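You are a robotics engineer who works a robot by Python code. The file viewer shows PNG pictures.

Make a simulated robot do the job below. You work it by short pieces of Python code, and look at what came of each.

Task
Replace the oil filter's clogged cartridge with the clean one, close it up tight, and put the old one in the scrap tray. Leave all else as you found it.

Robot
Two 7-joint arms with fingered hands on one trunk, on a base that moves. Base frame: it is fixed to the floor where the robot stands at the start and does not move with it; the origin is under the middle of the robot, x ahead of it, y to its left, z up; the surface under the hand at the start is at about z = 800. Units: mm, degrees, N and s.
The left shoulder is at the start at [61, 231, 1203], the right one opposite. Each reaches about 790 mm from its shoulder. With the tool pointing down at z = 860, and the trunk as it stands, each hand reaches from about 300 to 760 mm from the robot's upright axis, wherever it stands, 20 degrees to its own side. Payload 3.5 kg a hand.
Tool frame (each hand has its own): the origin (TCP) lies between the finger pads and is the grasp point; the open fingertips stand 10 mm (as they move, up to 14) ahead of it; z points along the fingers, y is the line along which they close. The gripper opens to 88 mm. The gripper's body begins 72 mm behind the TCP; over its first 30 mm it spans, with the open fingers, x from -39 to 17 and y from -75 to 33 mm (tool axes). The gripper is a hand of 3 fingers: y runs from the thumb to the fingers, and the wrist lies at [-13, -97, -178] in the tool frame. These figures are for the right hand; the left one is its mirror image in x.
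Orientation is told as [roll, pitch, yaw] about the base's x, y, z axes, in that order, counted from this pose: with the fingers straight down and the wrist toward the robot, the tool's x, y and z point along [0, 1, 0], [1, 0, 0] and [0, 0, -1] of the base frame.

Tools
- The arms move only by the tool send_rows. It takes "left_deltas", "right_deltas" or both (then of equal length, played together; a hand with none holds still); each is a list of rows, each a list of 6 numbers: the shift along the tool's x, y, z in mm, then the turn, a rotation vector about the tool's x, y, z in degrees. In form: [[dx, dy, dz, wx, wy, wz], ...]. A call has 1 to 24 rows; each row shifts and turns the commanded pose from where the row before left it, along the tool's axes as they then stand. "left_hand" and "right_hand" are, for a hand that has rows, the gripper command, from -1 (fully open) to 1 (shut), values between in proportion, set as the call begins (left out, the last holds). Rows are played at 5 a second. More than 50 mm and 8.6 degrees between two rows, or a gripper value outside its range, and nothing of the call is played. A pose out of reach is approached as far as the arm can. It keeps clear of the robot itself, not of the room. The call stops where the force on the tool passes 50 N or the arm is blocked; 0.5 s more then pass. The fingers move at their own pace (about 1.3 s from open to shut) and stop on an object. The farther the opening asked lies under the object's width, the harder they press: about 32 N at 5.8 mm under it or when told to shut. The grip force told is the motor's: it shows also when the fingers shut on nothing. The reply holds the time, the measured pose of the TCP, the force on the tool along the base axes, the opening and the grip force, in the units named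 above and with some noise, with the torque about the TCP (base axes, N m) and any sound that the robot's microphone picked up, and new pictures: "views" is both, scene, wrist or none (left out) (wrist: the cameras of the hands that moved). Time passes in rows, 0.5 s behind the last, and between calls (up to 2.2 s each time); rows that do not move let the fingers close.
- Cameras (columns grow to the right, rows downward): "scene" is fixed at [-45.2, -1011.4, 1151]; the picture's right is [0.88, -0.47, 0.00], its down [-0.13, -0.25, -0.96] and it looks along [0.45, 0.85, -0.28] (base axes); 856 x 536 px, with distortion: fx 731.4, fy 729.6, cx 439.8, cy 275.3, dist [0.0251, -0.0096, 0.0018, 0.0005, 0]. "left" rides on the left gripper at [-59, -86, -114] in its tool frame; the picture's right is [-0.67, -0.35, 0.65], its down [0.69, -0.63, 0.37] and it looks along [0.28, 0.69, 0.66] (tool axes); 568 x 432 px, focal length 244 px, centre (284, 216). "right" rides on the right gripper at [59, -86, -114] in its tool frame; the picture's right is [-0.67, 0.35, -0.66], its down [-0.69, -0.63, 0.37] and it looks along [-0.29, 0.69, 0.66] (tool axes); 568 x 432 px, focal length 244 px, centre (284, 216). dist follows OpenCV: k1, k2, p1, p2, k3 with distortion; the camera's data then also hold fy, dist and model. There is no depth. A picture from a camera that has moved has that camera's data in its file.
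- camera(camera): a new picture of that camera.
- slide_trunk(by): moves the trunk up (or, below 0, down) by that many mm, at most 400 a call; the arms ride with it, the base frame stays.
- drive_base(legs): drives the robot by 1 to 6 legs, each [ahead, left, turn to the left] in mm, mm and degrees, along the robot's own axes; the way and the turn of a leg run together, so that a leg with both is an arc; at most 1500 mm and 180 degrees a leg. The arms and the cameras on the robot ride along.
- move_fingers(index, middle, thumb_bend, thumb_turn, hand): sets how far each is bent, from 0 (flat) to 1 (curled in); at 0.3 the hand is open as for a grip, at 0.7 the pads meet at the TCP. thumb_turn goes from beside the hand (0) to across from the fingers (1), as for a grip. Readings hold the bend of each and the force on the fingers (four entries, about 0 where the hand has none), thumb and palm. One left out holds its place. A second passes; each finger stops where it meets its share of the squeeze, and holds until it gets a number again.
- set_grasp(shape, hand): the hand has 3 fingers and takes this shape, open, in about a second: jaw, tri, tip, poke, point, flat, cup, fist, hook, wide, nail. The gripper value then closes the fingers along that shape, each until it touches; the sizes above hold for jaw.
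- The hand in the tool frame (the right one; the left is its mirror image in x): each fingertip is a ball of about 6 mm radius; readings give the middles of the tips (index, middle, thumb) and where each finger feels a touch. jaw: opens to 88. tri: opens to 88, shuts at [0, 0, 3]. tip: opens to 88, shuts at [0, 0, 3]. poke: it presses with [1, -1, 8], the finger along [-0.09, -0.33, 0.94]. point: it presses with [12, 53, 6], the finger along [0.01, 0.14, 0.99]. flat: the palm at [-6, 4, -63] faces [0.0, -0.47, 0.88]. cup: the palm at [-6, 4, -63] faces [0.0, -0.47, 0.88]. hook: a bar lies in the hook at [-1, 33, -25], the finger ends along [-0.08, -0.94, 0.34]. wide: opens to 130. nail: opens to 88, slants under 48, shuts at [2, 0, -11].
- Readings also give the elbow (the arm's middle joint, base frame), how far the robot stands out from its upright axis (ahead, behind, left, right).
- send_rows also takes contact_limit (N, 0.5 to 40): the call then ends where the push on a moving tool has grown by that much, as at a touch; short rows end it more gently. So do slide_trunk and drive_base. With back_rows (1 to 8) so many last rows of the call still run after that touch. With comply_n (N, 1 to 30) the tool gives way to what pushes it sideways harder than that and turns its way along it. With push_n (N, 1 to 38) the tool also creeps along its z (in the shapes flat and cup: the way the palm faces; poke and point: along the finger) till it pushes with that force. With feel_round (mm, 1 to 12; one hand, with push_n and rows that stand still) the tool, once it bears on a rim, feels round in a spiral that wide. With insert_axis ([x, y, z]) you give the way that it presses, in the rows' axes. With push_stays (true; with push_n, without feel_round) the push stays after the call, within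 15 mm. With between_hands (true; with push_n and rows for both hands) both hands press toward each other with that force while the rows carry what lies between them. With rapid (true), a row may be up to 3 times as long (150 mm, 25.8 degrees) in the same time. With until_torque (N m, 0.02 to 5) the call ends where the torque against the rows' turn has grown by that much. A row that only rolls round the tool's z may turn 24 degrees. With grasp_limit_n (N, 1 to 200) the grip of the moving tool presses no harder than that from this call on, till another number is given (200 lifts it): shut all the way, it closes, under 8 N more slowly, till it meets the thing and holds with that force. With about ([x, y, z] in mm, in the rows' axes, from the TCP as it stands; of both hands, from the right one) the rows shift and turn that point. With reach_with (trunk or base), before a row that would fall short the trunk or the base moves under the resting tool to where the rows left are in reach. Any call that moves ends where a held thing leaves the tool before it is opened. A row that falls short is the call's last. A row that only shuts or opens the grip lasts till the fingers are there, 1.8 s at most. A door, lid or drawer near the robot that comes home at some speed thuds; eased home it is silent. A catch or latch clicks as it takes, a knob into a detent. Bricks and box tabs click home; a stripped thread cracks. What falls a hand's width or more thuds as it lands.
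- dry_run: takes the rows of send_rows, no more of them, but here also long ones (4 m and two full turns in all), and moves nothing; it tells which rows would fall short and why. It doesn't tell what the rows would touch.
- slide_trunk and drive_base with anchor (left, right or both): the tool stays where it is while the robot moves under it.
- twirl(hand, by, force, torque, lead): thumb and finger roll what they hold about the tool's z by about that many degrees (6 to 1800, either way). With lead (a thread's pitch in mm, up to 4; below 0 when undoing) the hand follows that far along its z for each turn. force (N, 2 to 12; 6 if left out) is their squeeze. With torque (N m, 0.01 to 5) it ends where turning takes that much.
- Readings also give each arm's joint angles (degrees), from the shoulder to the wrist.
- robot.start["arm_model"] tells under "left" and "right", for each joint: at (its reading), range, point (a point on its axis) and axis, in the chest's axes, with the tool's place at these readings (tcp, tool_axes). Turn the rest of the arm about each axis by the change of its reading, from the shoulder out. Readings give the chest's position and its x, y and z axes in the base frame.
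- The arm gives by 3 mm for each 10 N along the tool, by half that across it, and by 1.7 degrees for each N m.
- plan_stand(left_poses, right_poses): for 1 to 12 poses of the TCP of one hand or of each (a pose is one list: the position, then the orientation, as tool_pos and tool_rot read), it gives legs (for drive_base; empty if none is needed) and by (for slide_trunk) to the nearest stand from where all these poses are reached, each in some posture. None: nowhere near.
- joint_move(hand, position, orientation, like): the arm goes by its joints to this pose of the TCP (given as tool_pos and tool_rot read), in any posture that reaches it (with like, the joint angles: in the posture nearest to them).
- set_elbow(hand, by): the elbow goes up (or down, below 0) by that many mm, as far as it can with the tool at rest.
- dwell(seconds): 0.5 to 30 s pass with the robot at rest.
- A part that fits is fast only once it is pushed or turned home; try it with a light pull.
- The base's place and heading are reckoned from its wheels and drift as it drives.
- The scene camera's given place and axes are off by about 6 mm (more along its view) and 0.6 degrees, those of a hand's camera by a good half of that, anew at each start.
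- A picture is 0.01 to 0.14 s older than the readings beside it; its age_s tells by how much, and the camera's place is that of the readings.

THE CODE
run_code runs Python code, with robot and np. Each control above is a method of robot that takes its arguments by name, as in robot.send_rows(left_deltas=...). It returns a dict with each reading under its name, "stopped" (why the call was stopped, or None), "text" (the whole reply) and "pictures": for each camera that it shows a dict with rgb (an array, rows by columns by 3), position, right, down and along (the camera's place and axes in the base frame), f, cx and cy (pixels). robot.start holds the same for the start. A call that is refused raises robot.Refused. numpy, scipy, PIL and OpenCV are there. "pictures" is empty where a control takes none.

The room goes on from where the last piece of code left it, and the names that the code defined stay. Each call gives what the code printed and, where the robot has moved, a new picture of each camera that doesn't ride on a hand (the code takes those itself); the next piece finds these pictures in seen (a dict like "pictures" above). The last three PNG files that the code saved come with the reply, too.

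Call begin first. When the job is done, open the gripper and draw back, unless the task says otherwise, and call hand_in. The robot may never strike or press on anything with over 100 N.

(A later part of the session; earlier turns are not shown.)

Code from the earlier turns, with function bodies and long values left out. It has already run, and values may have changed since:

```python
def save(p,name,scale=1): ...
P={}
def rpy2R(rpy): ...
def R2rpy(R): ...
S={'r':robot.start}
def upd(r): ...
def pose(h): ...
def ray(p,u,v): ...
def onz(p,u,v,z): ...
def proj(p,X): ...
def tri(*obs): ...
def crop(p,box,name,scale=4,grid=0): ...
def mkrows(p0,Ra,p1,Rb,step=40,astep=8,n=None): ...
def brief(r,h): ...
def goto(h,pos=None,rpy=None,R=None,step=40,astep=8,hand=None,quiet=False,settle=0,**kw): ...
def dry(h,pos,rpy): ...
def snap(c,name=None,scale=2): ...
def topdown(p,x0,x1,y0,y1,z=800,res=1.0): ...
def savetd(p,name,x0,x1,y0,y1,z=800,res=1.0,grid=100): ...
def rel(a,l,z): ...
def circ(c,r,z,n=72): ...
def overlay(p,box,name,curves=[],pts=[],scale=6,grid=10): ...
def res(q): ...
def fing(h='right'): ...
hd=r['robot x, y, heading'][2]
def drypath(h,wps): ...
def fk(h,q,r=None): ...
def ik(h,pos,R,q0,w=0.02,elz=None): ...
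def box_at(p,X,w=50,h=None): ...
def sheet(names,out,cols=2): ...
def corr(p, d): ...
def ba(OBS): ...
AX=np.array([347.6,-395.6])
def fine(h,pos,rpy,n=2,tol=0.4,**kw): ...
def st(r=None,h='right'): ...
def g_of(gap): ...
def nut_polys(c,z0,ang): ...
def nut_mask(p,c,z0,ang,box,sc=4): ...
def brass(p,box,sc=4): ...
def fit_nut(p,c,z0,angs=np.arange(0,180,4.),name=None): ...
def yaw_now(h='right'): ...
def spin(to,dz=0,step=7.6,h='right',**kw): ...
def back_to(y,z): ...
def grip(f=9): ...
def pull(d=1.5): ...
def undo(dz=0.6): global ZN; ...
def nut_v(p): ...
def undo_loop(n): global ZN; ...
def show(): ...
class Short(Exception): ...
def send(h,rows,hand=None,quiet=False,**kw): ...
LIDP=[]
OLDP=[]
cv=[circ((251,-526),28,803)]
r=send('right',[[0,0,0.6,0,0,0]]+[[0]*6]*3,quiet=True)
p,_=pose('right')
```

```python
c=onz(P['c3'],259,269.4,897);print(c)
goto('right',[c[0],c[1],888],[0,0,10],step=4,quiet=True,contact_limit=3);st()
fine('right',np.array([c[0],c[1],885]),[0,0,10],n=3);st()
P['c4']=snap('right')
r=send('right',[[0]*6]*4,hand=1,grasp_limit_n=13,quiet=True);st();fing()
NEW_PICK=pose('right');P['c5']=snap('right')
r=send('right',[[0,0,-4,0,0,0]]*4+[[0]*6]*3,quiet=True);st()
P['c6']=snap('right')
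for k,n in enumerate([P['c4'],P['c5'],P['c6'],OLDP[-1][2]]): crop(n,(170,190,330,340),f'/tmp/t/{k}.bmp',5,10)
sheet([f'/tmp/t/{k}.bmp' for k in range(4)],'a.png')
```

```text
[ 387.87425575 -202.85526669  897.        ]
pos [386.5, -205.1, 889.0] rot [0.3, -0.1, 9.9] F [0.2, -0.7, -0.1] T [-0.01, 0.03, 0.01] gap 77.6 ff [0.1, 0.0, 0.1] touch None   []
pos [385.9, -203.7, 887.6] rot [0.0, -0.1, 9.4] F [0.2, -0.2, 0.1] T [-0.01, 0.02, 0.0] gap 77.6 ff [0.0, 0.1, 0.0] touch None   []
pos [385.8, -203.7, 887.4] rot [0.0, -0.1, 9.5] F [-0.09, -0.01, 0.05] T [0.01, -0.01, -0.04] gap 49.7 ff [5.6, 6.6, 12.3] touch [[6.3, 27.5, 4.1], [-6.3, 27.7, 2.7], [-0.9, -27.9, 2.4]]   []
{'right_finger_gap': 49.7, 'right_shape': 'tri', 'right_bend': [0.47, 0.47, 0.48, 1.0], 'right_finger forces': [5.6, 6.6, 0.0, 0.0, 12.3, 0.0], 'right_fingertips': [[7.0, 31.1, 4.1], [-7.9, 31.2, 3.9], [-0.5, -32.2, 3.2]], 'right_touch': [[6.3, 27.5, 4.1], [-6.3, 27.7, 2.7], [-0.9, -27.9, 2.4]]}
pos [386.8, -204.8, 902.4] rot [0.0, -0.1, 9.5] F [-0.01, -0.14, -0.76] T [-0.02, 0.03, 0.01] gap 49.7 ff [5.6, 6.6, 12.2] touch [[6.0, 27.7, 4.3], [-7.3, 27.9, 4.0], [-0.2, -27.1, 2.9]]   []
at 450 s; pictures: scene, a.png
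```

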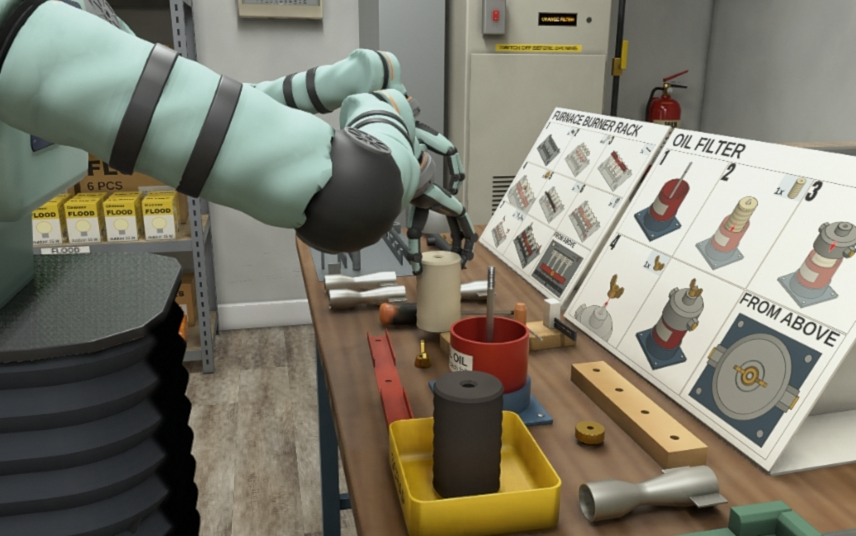

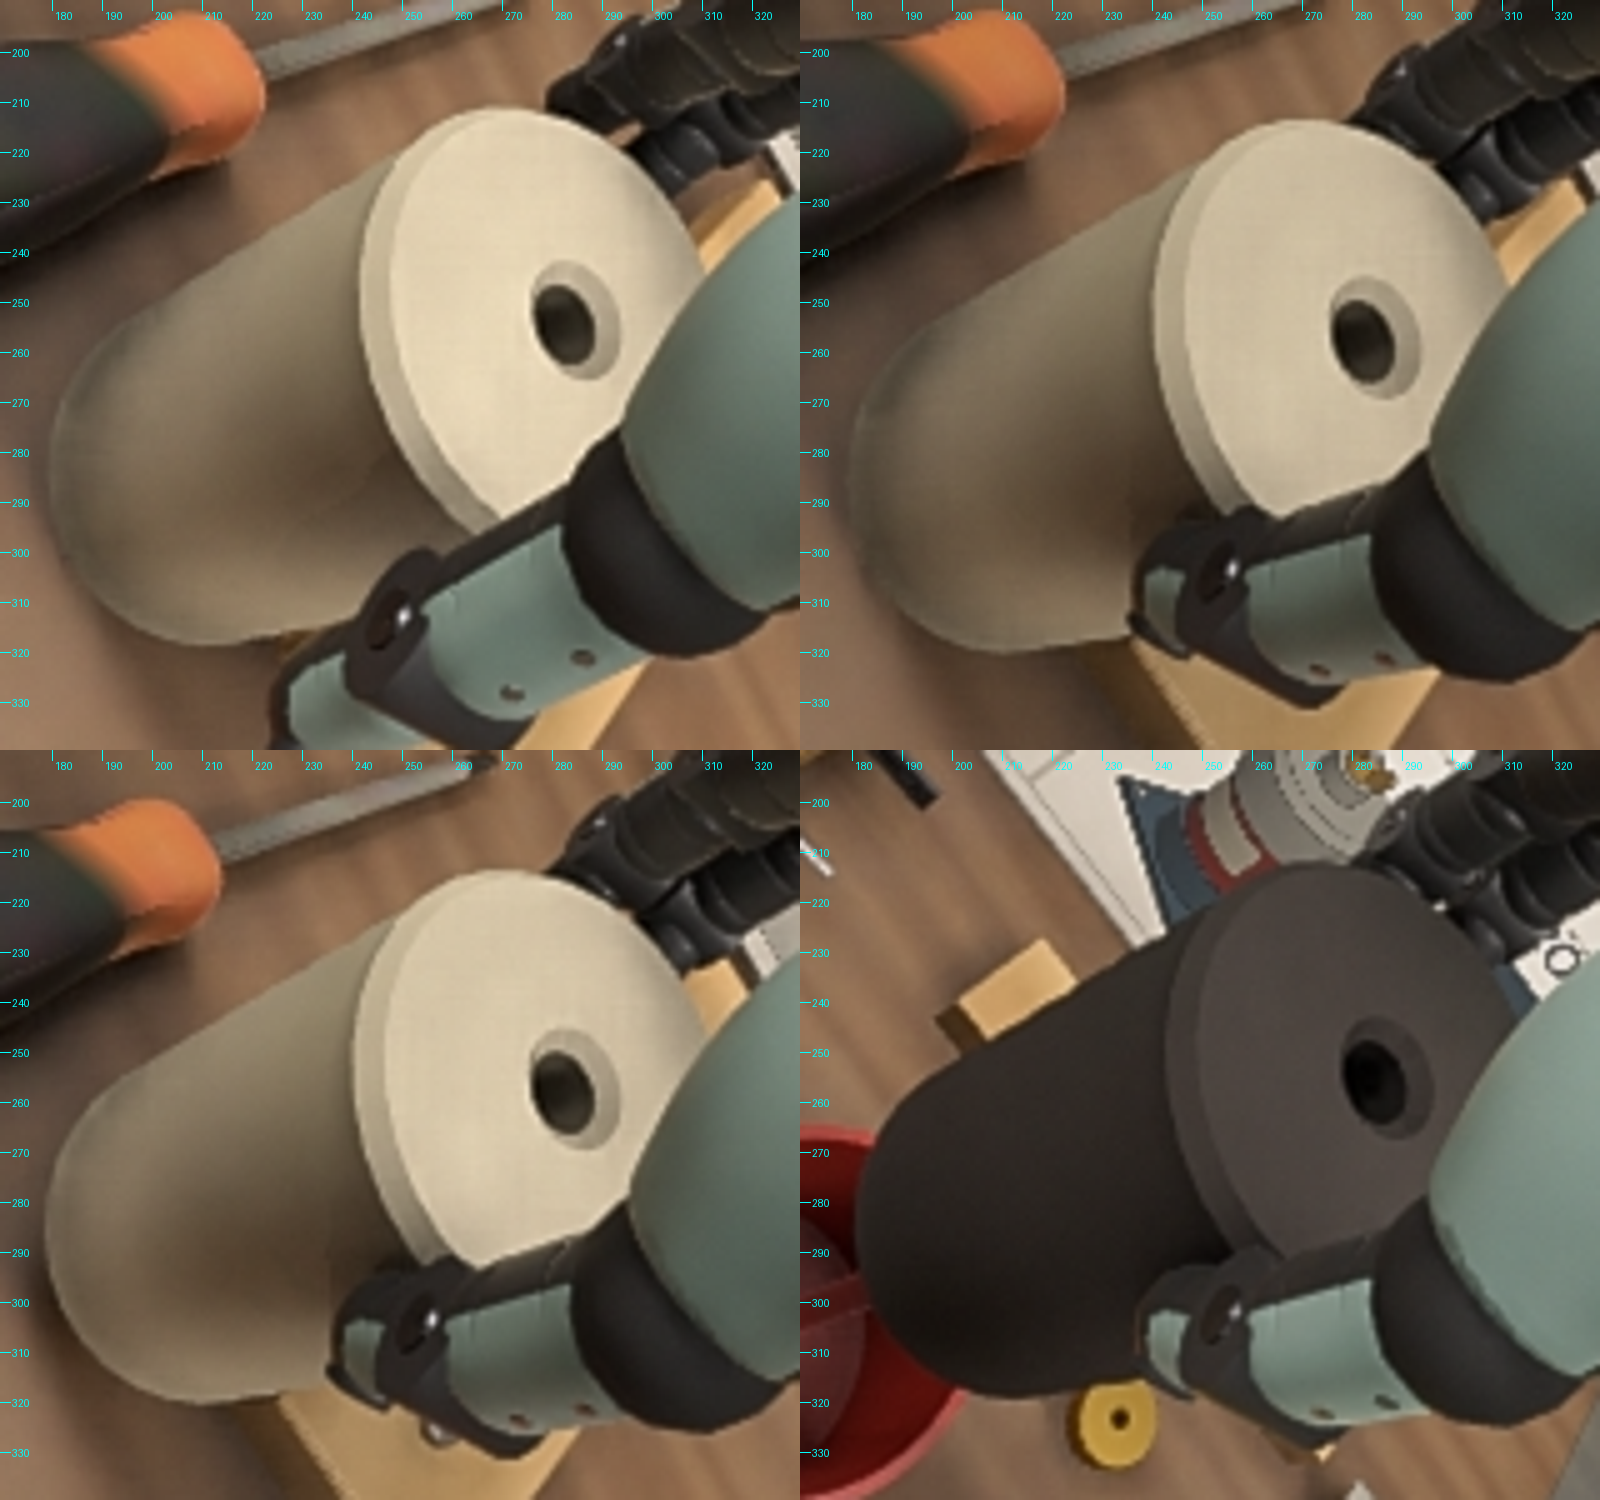

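```python
p,_=pose('right')
goto('right',[p[0],p[1],1065],step=20,quiet=True)
goto('right',[*AX,1065],[0,0,0],step=15,quiet=True)
goto('right',[*AX,1049],[0,0,0],step=5,quiet=True,contact_limit=3)
fine('right',np.array([*AX,1047]),[0,0,0]);st()
P['c7']=snap('right');P['s']=snap('scene')
crop(P['s'],(440,130,550,300),'/tmp/t/0.bmp',6,10);crop(OLDP[-2][1],(440,130,550,300),'/tmp/t/1.bmp',6,10)
sheet([f'/tmp/t/{k}.bmp' for k in range(2)],'b.png')
crop(P['c7'],(120,190,330,370),'/tmp/t/0.bmp',4,10);crop(OLDP[-2][2],(120,190,330,370),'/tmp/t/1.bmp',4,10)
sheet([f'/tmp/t/{k}.bmp' for k in range(2)],'a.png')
```

```text
pos [347.7, -395.9, 1047.7] rot [0.3, 0.0, 0.2] F [-1.3, 0.2, -0.6] T [-0.01, 0.02, -0.02] gap 49.6 ff [5.5, 6.7, 12.0] touch [[6.3, 29.1, 4.8], [-6.7, 26.8, 3.9], [-0.4, -28.0, 2.4]]   []
at 458 s; pictures: scene, b.png, a.png
```

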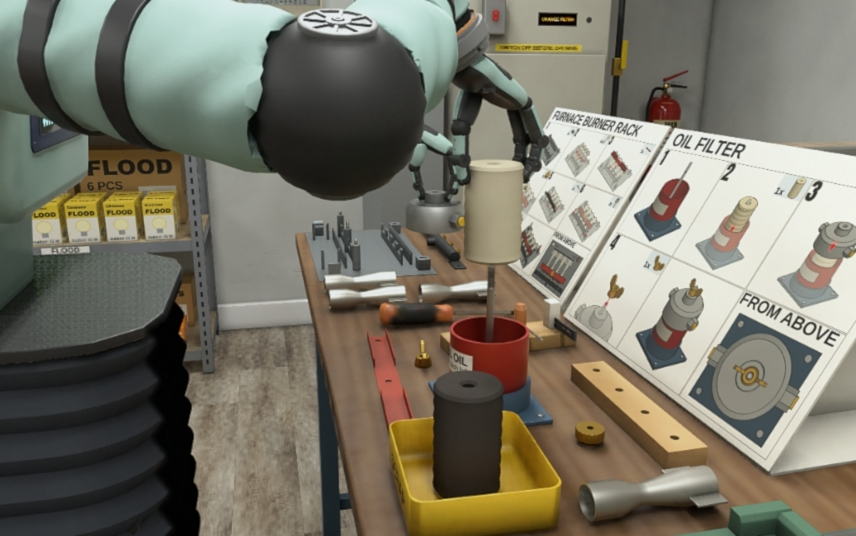

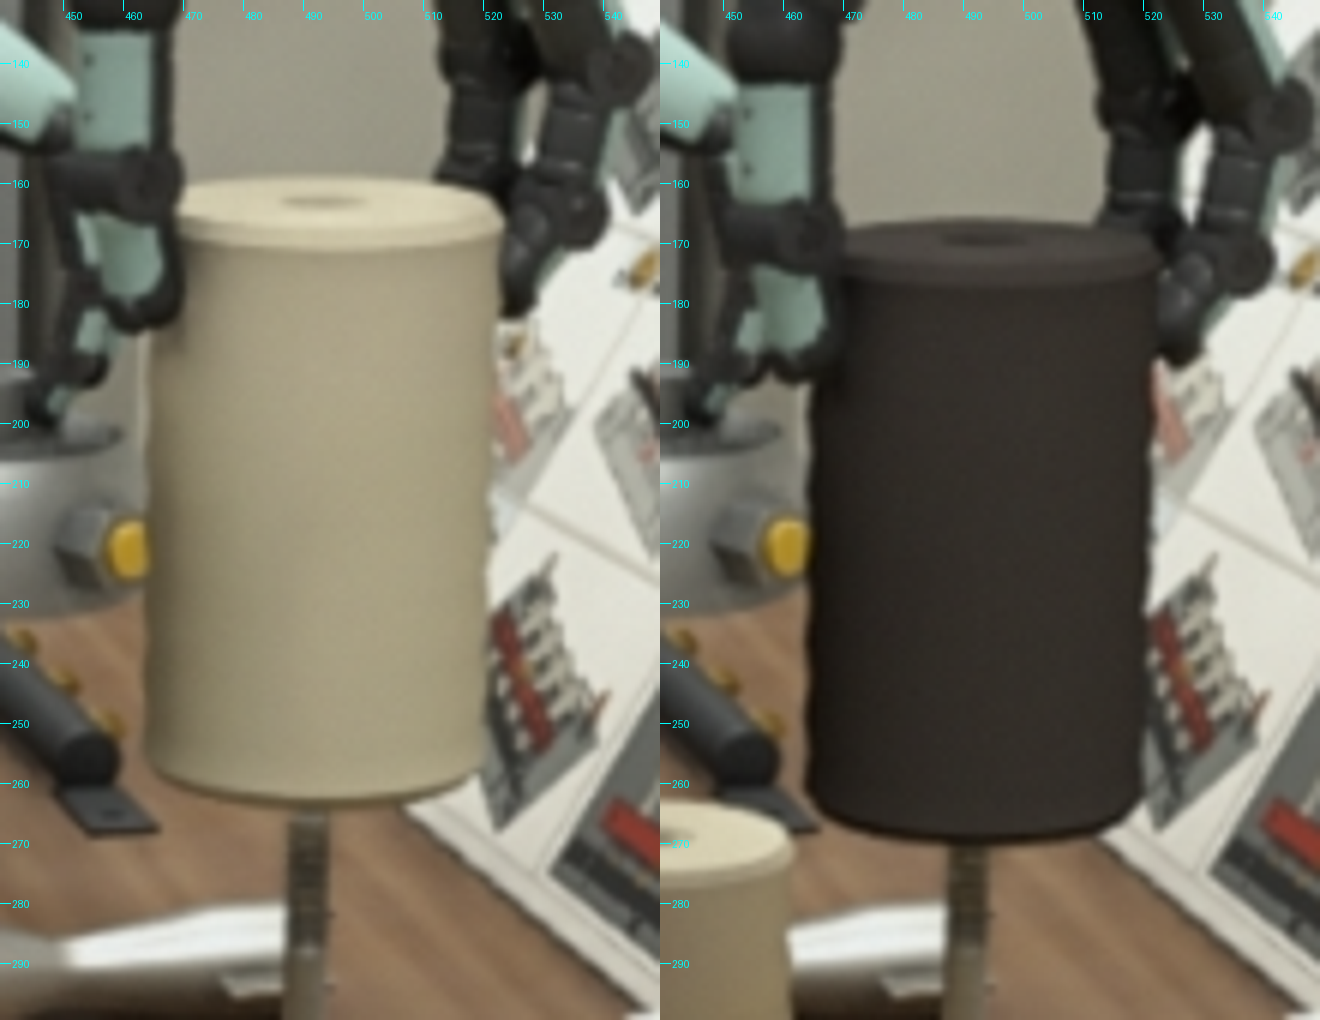

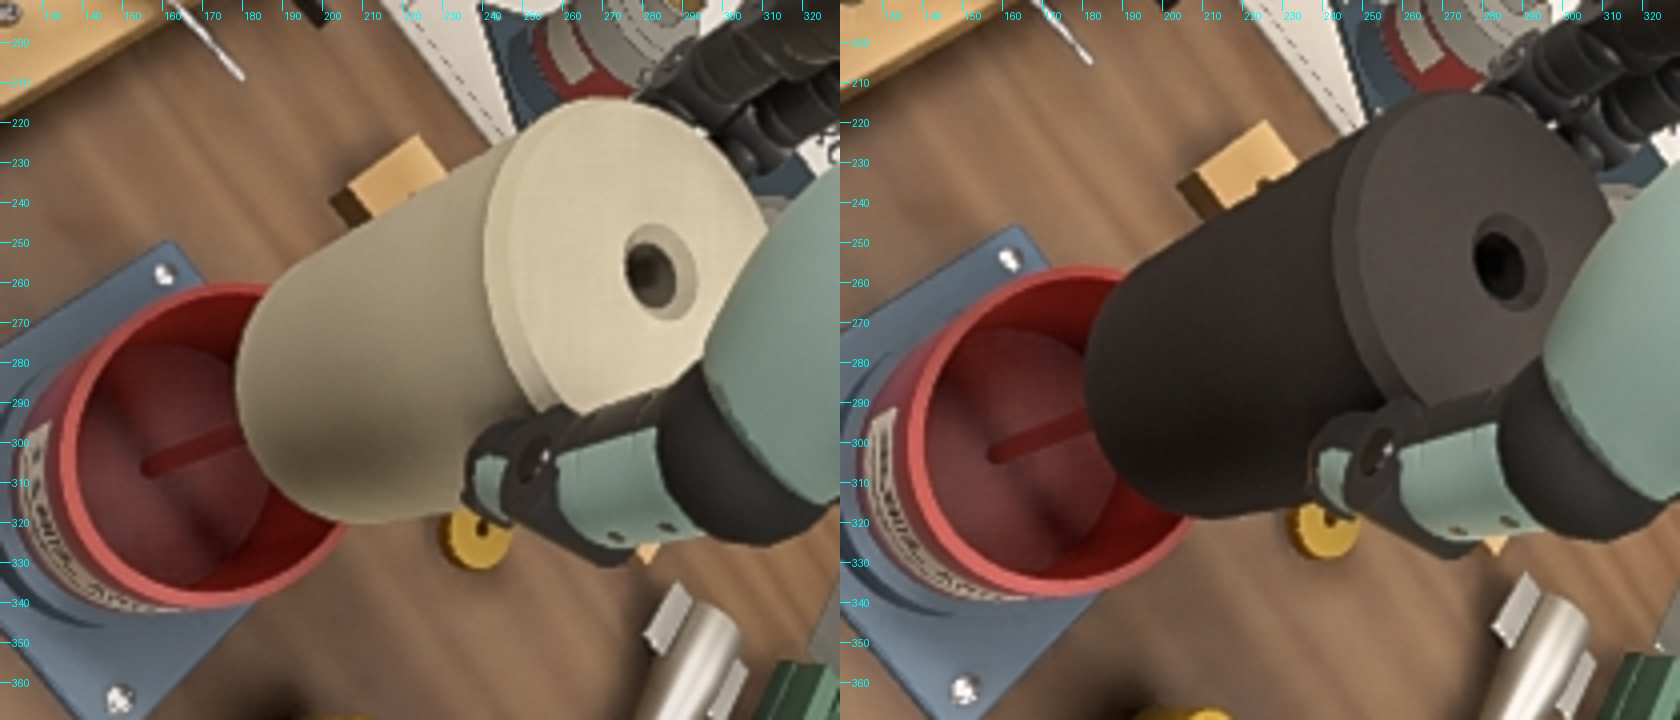

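```python
for z,stp in [(1025,2),(985,5),(945,5),(906,5)]:
    r=goto('right',[*AX,z],[0,0,0],step=stp,quiet=True,contact_limit=3.5,settle=2);st()
    if r['stopped']: break
else:
    r=send('right',[[0,0,1,0,0,0]]*14,quiet=True,contact_limit=3);st()
    r=send('right',[[0,0,0.6,0,0,0]]+[[0]*6]*3,quiet=True);st()
P['c8']=snap('right');P['s']=snap('scene')
crop(P['s'],(420,220,560,400),'/tmp/t/0.bmp',5,10);crop(P['so3'],(420,220,560,400),'/tmp/t/1.bmp',5,10)
sheet([f'/tmp/t/{k}.bmp' for k in range(2)],'b.png')
crop(P['c8'],(160,160,380,380),'a.png',4,20)
```

```text
pos [349.2, -396.0, 1025.3] rot [-0.1, -0.2, -0.1] F [-0.1, 0.28, -0.58] T [-0.05, -0.01, -0.04] gap 49.6 ff [5.6, 6.7, 12.1] touch [[6.1, 27.1, 3.9], [-6.5, 27.2, 3.5], [-0.5, -27.8, 2.5]]   []
pos [346.3, -395.6, 984.6] rot [-0.1, -0.2, -0.1] F [0.62, 0.26, -1.22] T [0.02, 0.03, 0.03] gap 49.2 ff [5.2, 6.8, 12.0] touch [[6.9, 26.9, 3.2], [-7.6, 27.3, 3.9], [0.0, -28.0, 3.2]]   []
pos [348.9, -395.7, 943.2] rot [-0.2, 0.0, -0.2] F [0.3, -0.18, -0.48] T [-0.01, 0.03, 0.0] gap 49.7 ff [5.4, 6.8, 11.7] touch [[6.0, 27.8, 4.4], [-7.1, 26.5, 4.0], [1.1, -28.1, 2.8]]   []
pos [346.2, -395.5, 908.5] rot [-0.2, 0.0, -0.2] F [0.42, 0.24, -0.64] T [0.0, -0.02, -0.01] gap 49.1 ff [5.1, 7.2, 12.2] touch [[7.2, 28.2, 2.7], [-6.9, 27.9, 4.4], [0.0, -27.8, 3.7]]   []
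right t 470.8 stop: stopped in row 11 (right hand): the force on the tool changed by as much as was asked; the commanded pose now lies on the row's line, as far along as the tool got tool_pos=[346.7, -394.1, 898.7] tool_rot=[-0.2, 0.0, -0.2] ft_force=[-0.3, -0.7, -0.2] wrist_torque=[-0.03, 0.05, -0.02] finger_gap=49.1 grip_force=13.3
   extra {'left_touch': [[-6.3, 16.3, 3.0], [5.2, 15.6, 2.9], [-0.9, -16.1, 3.6]], 'right_touch': [[7.1, 28.1, 3.5], [-6.5, 27.9, 3.6], [-0.5, -27.7, 2.7]], "right joints allow a turn about the tool's z of": [50.0, -290.0], 'stopped in row 11 (right hand)': "the force on the tool changed by as much as was asked; the commanded pose now lies on the row's line, as far along as the tool got"}
pos [346.7, -394.1, 898.7] rot [-0.2, 0.0, -0.2] F [-0.3, -0.7, -0.2] T [-0.03, 0.05, -0.02] gap 49.1 ff [5.2, 7.2, 12.4] touch [[7.1, 28.1, 3.5], [-6.5, 27.9, 3.6], [-0.5, -27.7, 2.7]] STOP stopped in row 11 (right hand): the force on the tool changed by as much as was asked; the commanded pose now lies on the row's line, as far along as the tool got []
pos [346.5, -394.6, 898.7] rot [-0.2, 0.0, -0.2] F [-0.01, 0.46, 1.4] T [-0.02, -0.01, 0.0] gap 49.7 ff [5.9, 7.3, 12.2] touch [[6.5, 27.9, 4.3], [-6.8, 27.2, 3.7], [0.7, -28.1, 3.4]]   []
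at 472 s; pictures: scene, b.png, a.png
```

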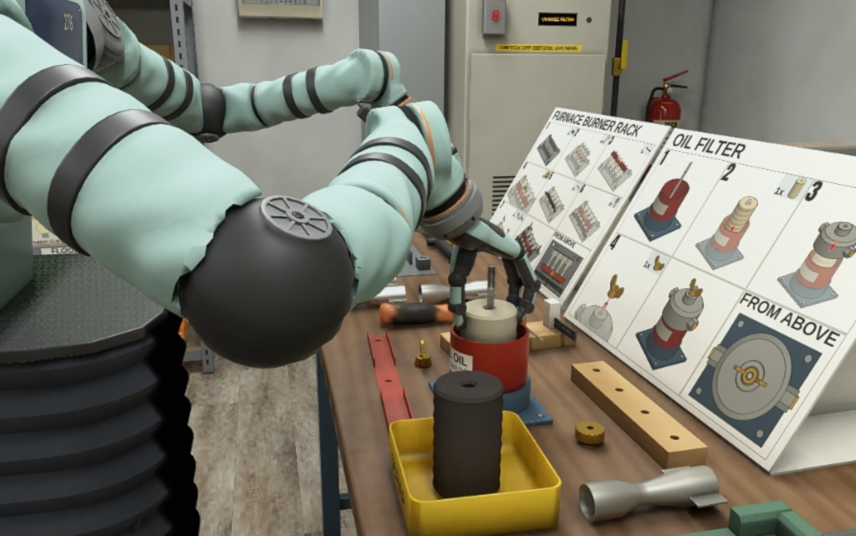

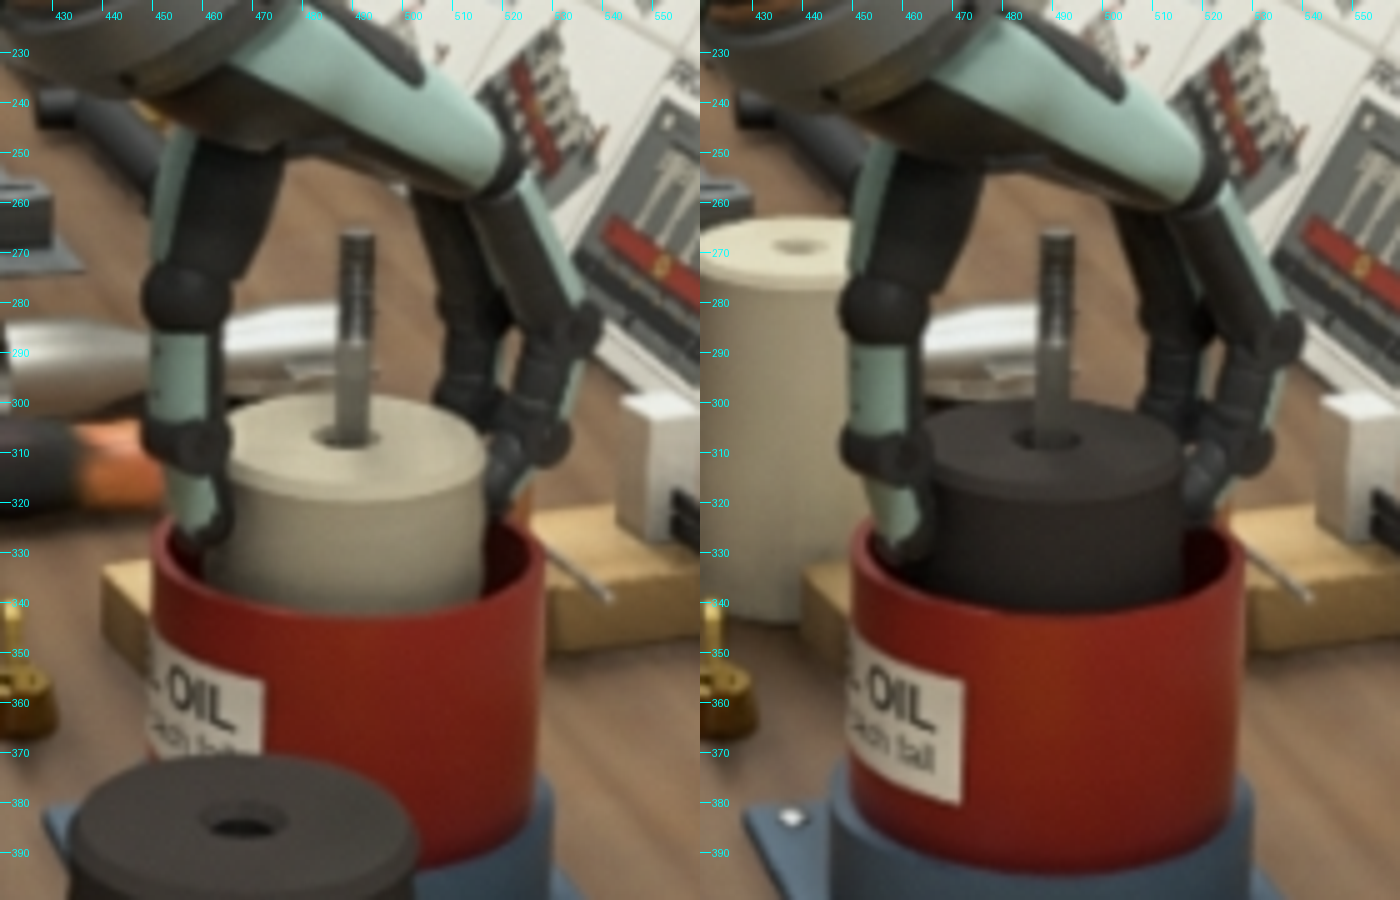

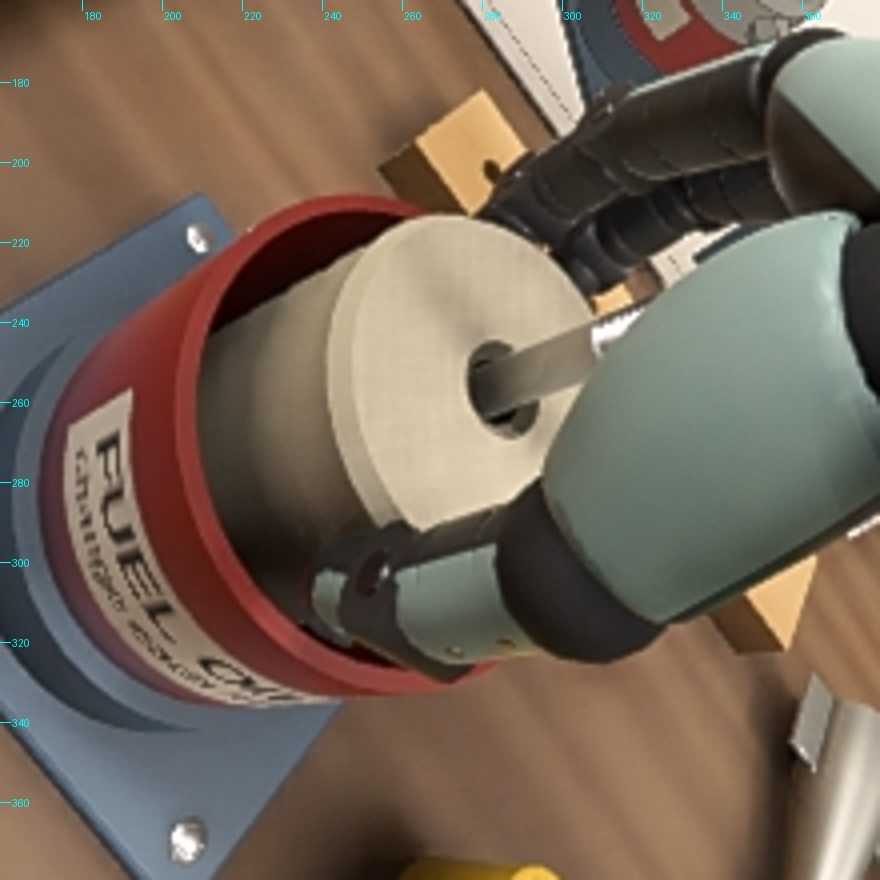

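```python
send('right',[[0]*6]*2,hand=g_of(74),quiet=True);st()
goto('right',[*AX,990],[0,0,0],step=10,quiet=True,contact_limit=4);st()
goto('right',[*AX,1040],[0,0,0],step=25,quiet=True)
P['in']=snap('right')
goto('right',[290,-480,1060],[0,0,hd],step=30,quiet=True)
goto('right',[260,-660,1075],[0,0,hd-10],step=30,quiet=True);st();print(S['r']['right_joint angles'])
goto('left',[490,10,1040],[0,0,-30],step=12,astep=3,quiet=True);st(h='left')
goto('left',[420,-150,1045],[0,0,-45],step=12,astep=3,quiet=True);st(h='left')
goto('left',[347.4,-395.8,1042],[0,0,-54.8],step=12,astep=3,quiet=True)
fine('left',np.array([347.4,-395.8,1039]),[0,0,-54.8]);st(h='left')
P['l30']=snap('left');P['s']=snap('scene')
crop(P['s'],(420,160,570,350),'/tmp/t/0.bmp',5,10);crop(LIDP[-1][1],(420,160,570,350),'/tmp/t/1.bmp',5,10)
sheet([f'/tmp/t/{k}.bmp' for k in range(2)],'b.png')
crop(P['l30'],(240,170,460,390),'/tmp/t/0.bmp',4,10);crop(LIDP[-1][2],(240,170,460,390),'/tmp/t/1.bmp',4,10)
sheet([f'/tmp/t/{k}.bmp' for k in range(2)],'a.png')
```

```text
pos [347.3, -395.4, 899.2] rot [-0.2, 0.0, -0.2] F [0.15, 0.33, 0.49] T [-0.03, 0.0, -0.01] gap 75.2 ff [0.0, 0.0, 0.0] touch None   []
pos [346.6, -395.2, 989.1] rot [0.2, -0.1, 0.1] F [-0.5, 0.2, -0.1] T [-0.02, -0.02, -0.03] gap 75.2 ff [0.1, 0.1, 0.0] touch None   []
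pos [256.9, -658.9, 1075.2] rot [0.0, 0.1, -24.8] F [0.1, 0.0, 0.1] T [-0.02, 0.01, 0.02] gap 75.2 ff [0.0, 0.1, 0.1] touch None   []
[41.8, 89.1, -20.5, 118.0, 96.8, -92.1, 79.5]
pos [489.2, 10.1, 1040.3] rot [-0.1, -0.2, -30.0] F [0.4, 0.7, -3.4] T [-0.03, 0.01, -0.01] gap 25.1 ff [7.8, 8.5, 14.1] touch [[-4.9, 16.9, 2.9], [5.9, 15.6, 2.8], [0.3, -15.8, 2.1]]   []
pos [419.9, -149.9, 1044.5] rot [0.0, 0.4, -44.8] F [0.0, -0.3, -3.9] T [0.01, -0.01, 0.01] gap 25.0 ff [7.5, 8.6, 14.0] touch [[-5.5, 15.7, 2.8], [6.4, 16.2, 3.9], [0.0, -17.0, 2.6]]   []
pos [348.2, -395.4, 1039.8] rot [-0.2, 0.3, -54.7] F [1.6, 0.1, -4.5] T [-0.02, 0.02, 0.01] gap 25.5 ff [8.1, 8.8, 14.2] touch [[-5.0, 16.2, 3.3], [5.8, 16.2, 2.5], [0.2, -16.0, 2.0]]   []
at 495 s; pictures: scene, b.png, a.png
```

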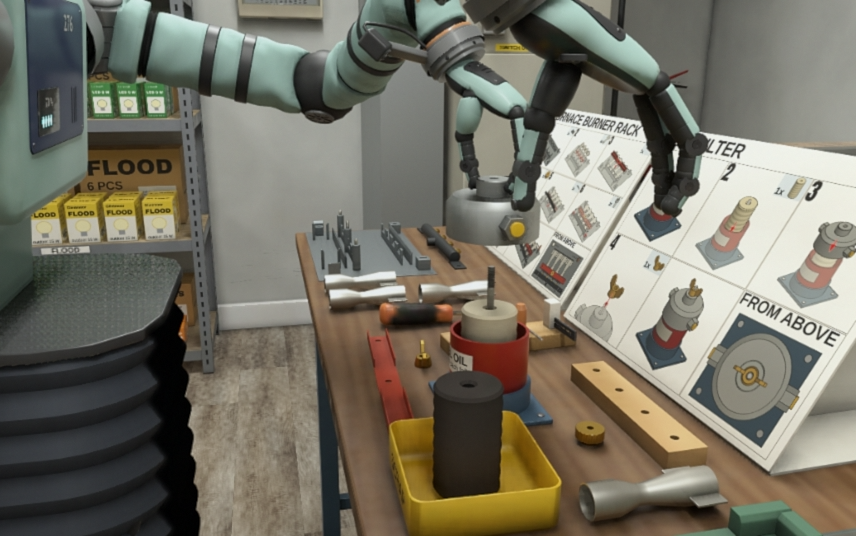

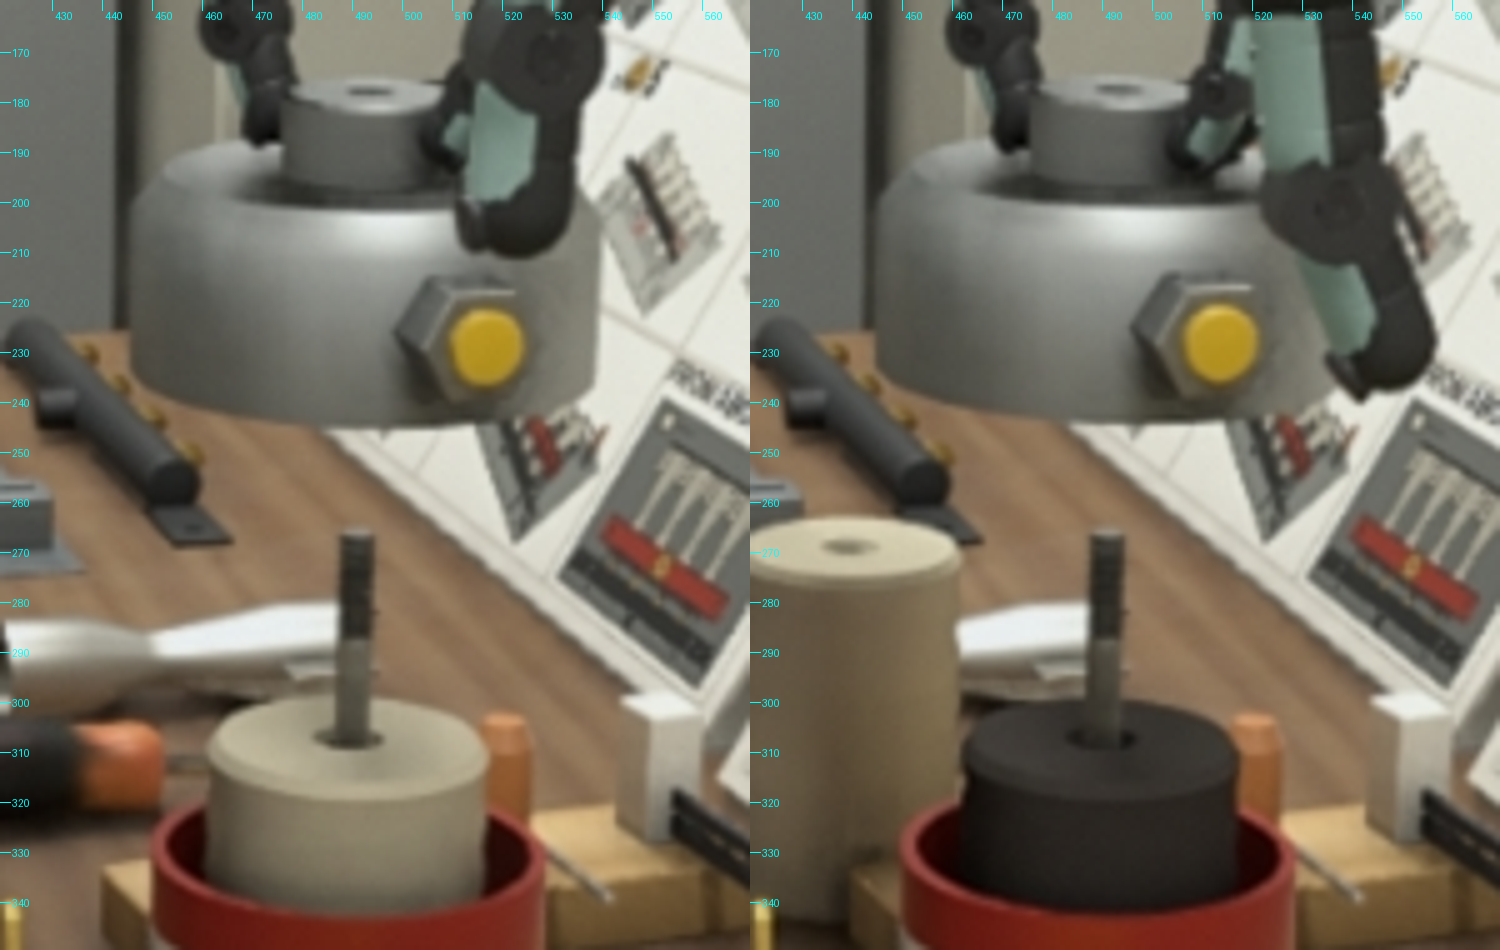

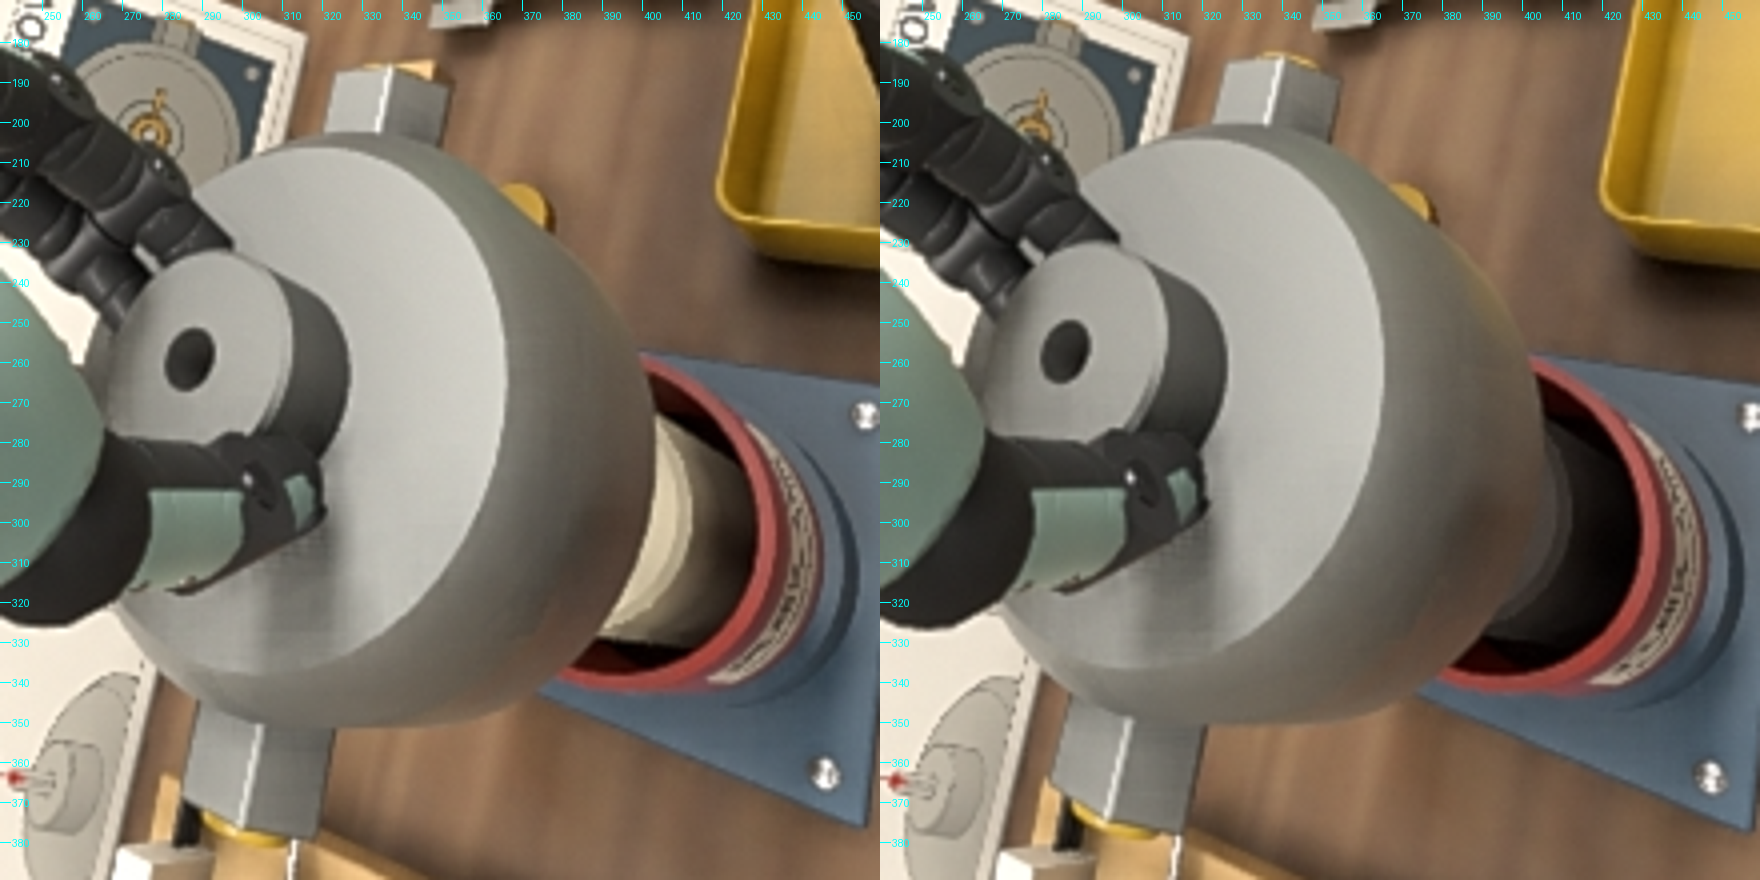

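```python
LY=-57
for z,stp in [(990,5),(978,3)]:
    r=goto('left',[347.6,-395.8,z],[0,0,LY],step=stp,quiet=True,contact_limit=3.5,settle=2);st(h='left')
    if r['stopped']: break
else:
    fine('left',np.array([347.6,-395.8,978]),[0,0,LY],n=2,tol=0.7);st(h='left')
    r=send('left',[[0,0,1.5,0,0,0]]*14+[[0]*6]*2,quiet=True,contact_limit=3);st(h='left')
P['l31']=snap('left');P['s']=snap('scene')
crop(P['s'],(420,200,570,400),'/tmp/t/0.bmp',5,10);crop(LIDP[1][1],(420,200,570,400),'/tmp/t/1.bmp',5,10)
sheet([f'/tmp/t/{k}.bmp' for k in range(2)],'b.png')
crop(P['l31'],(240,170,460,390),'a.png',4,10)
```

```text
pos [346.3, -397.2, 989.9] rot [-0.2, 0.0, -57.0] F [-0.44, -0.38, -4.33] T [0.0, 0.05, 0.02] gap 25.5 ff [8.0, 8.7, 14.1] touch [[-4.7, 15.5, 3.2], [6.7, 15.5, 2.3], [0.0, -15.3, 2.3]]   []
pos [348.6, -394.9, 979.3] rot [-0.2, 0.0, -57.0] F [0.0, -0.33, -3.95] T [0.03, -0.02, 0.01] gap 24.6 ff [7.2, 8.9, 13.7] touch [[-6.1, 16.6, 3.8], [7.1, 15.9, 2.8], [0.6, -15.5, 3.2]]   []
pos [349.0, -395.9, 977.9] rot [-0.2, 0.2, -57.0] F [0.0, 0.7, -4.7] T [0.05, 0.01, -0.03] gap 25.9 ff [7.6, 8.4, 14.4] touch [[-5.1, 15.7, 2.6], [6.0, 15.7, 3.2], [0.9, -16.6, 2.7]]   []
pos [348.4, -395.9, 957.3] rot [-0.2, 0.2, -57.1] F [0.18, -0.2, -3.62] T [0.0, -0.01, 0.02] gap 25.2 ff [7.7, 7.9, 14.0] touch [[-5.2, 16.0, 2.7], [5.9, 16.8, 3.4], [0.1, -15.9, 2.3]]   []
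at 504 s; pictures: scene, b.png, a.png
```

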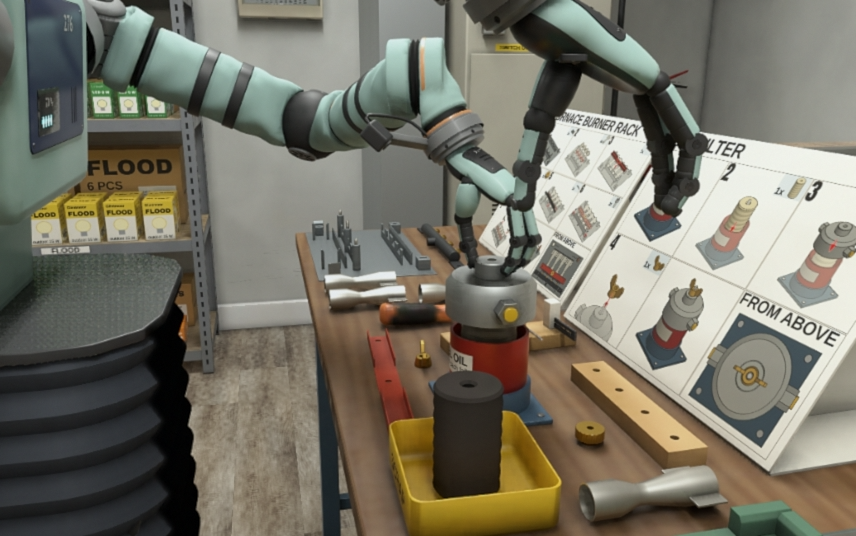

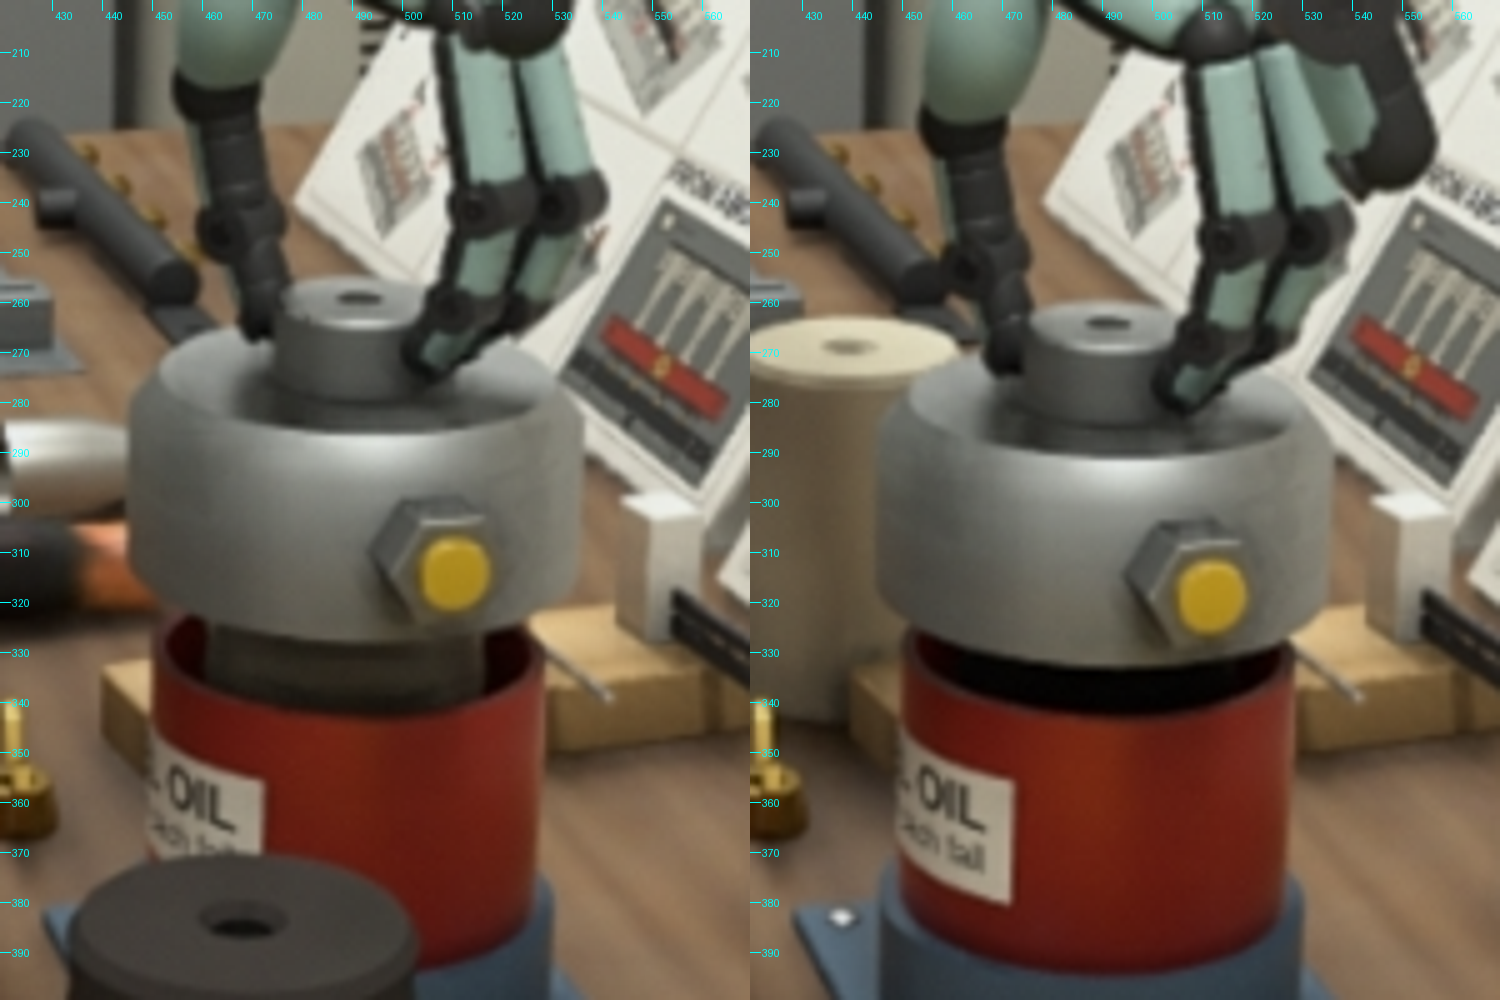

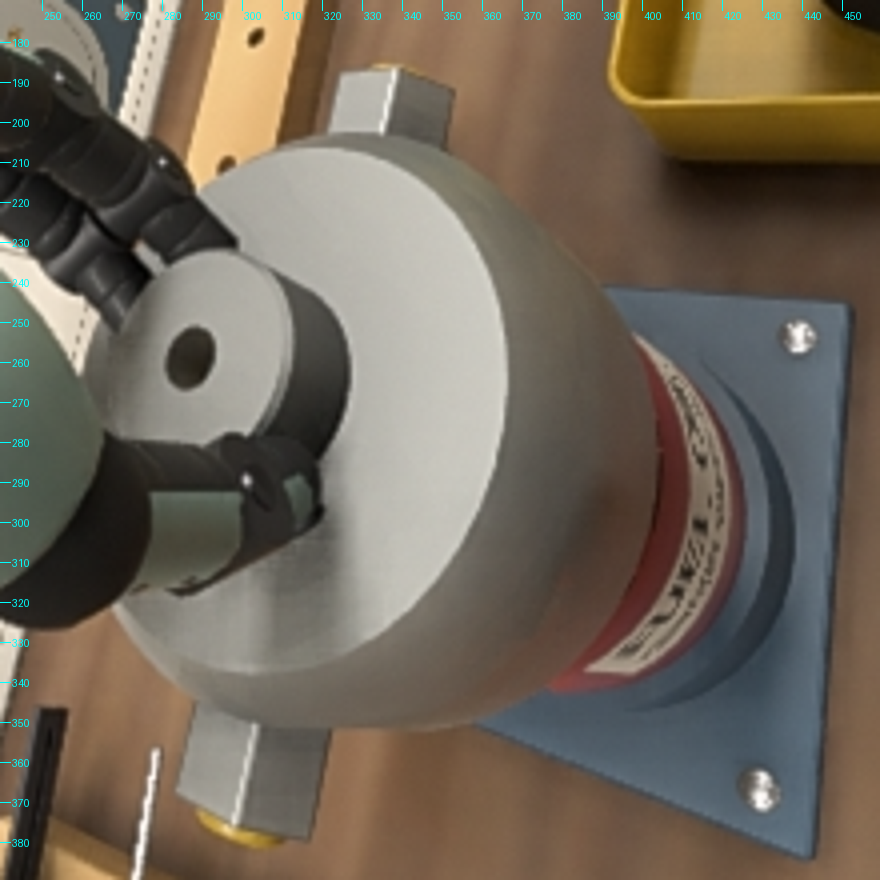

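```python
r=send('left',[[0,0,1.5,0,0,0]]*22,quiet=True,contact_limit=4.5);st(h='left')
for i in range(4):
    r=send('left',[[0,0,0.6,0,0,0]]+[[0]*6]*3,quiet=True);st(h='left')
    if r['left_mean force'][2]>1.0: break
P['l32']=snap('left');P['s']=snap('scene')
crop(P['s'],(420,220,570,400),'/tmp/t/0.bmp',5,10);crop(P['s21'],(420,220,570,400),'/tmp/t/1.bmp',5,10)
sheet([f'/tmp/t/{k}.bmp' for k in range(2)],'b.png')
```

```text
left t 508.2 stop: stopped in row 20 (left hand): the force on the tool changed by as much as was asked; the commanded pose now lies on the row's line, as far along as the tool got tool_pos=[349.2, -395.8, 930.5] tool_rot=[-0.2, 0.1, -57.1] ft_force=[-0.3, -0.2, -2.6] wrist_torque=[-0.06, -0.05, -0.02] finger_gap=26.0 grip_force=16.5
   extra {'left_touch': [[-4.8, 16.2, 3.3], [6.7, 15.8, 2.9], [-0.6, -16.5, 2.1]], "left joints allow a turn about the tool's z of": [90.0, -90.0], 'stopped in row 20 (left hand)': "the force on the tool changed by as much as was asked; the commanded pose now lies on the row's line, as far along as the tool got"}
pos [349.2, -395.8, 930.5] rot [-0.2, 0.1, -57.1] F [-0.3, -0.2, -2.6] T [-0.06, -0.05, -0.02] gap 26.0 ff [9.0, 8.1, 14.7] touch [[-4.8, 16.2, 3.3], [6.7, 15.8, 2.9], [-0.6, -16.5, 2.1]] STOP stopped in row 20 (left hand): the force on the tool changed by as much as was asked; the commanded pose now lies on the row's line, as far along as the tool got []
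pos [347.7, -395.7, 931.7] rot [-0.2, 0.1, -57.1] F [0.74, 0.35, -1.4] T [-0.05, -0.01, -0.01] gap 26.0 ff [8.5, 8.8, 14.8] touch [[-4.9, 16.1, 3.8], [6.0, 15.4, 3.3], [0.2, -16.3, 1.9]]   []
pos [347.5, -395.4, 931.4] rot [-0.2, 0.2, -57.0] F [1.29, -0.37, 1.04] T [-0.06, -0.03, -0.01] gap 26.0 ff [9.2, 9.2, 14.6] touch [[-4.9, 16.5, 2.7], [6.2, 15.9, 3.0], [0.4, -15.8, 2.5]]   []
at 510 s; pictures: scene, b.png
```

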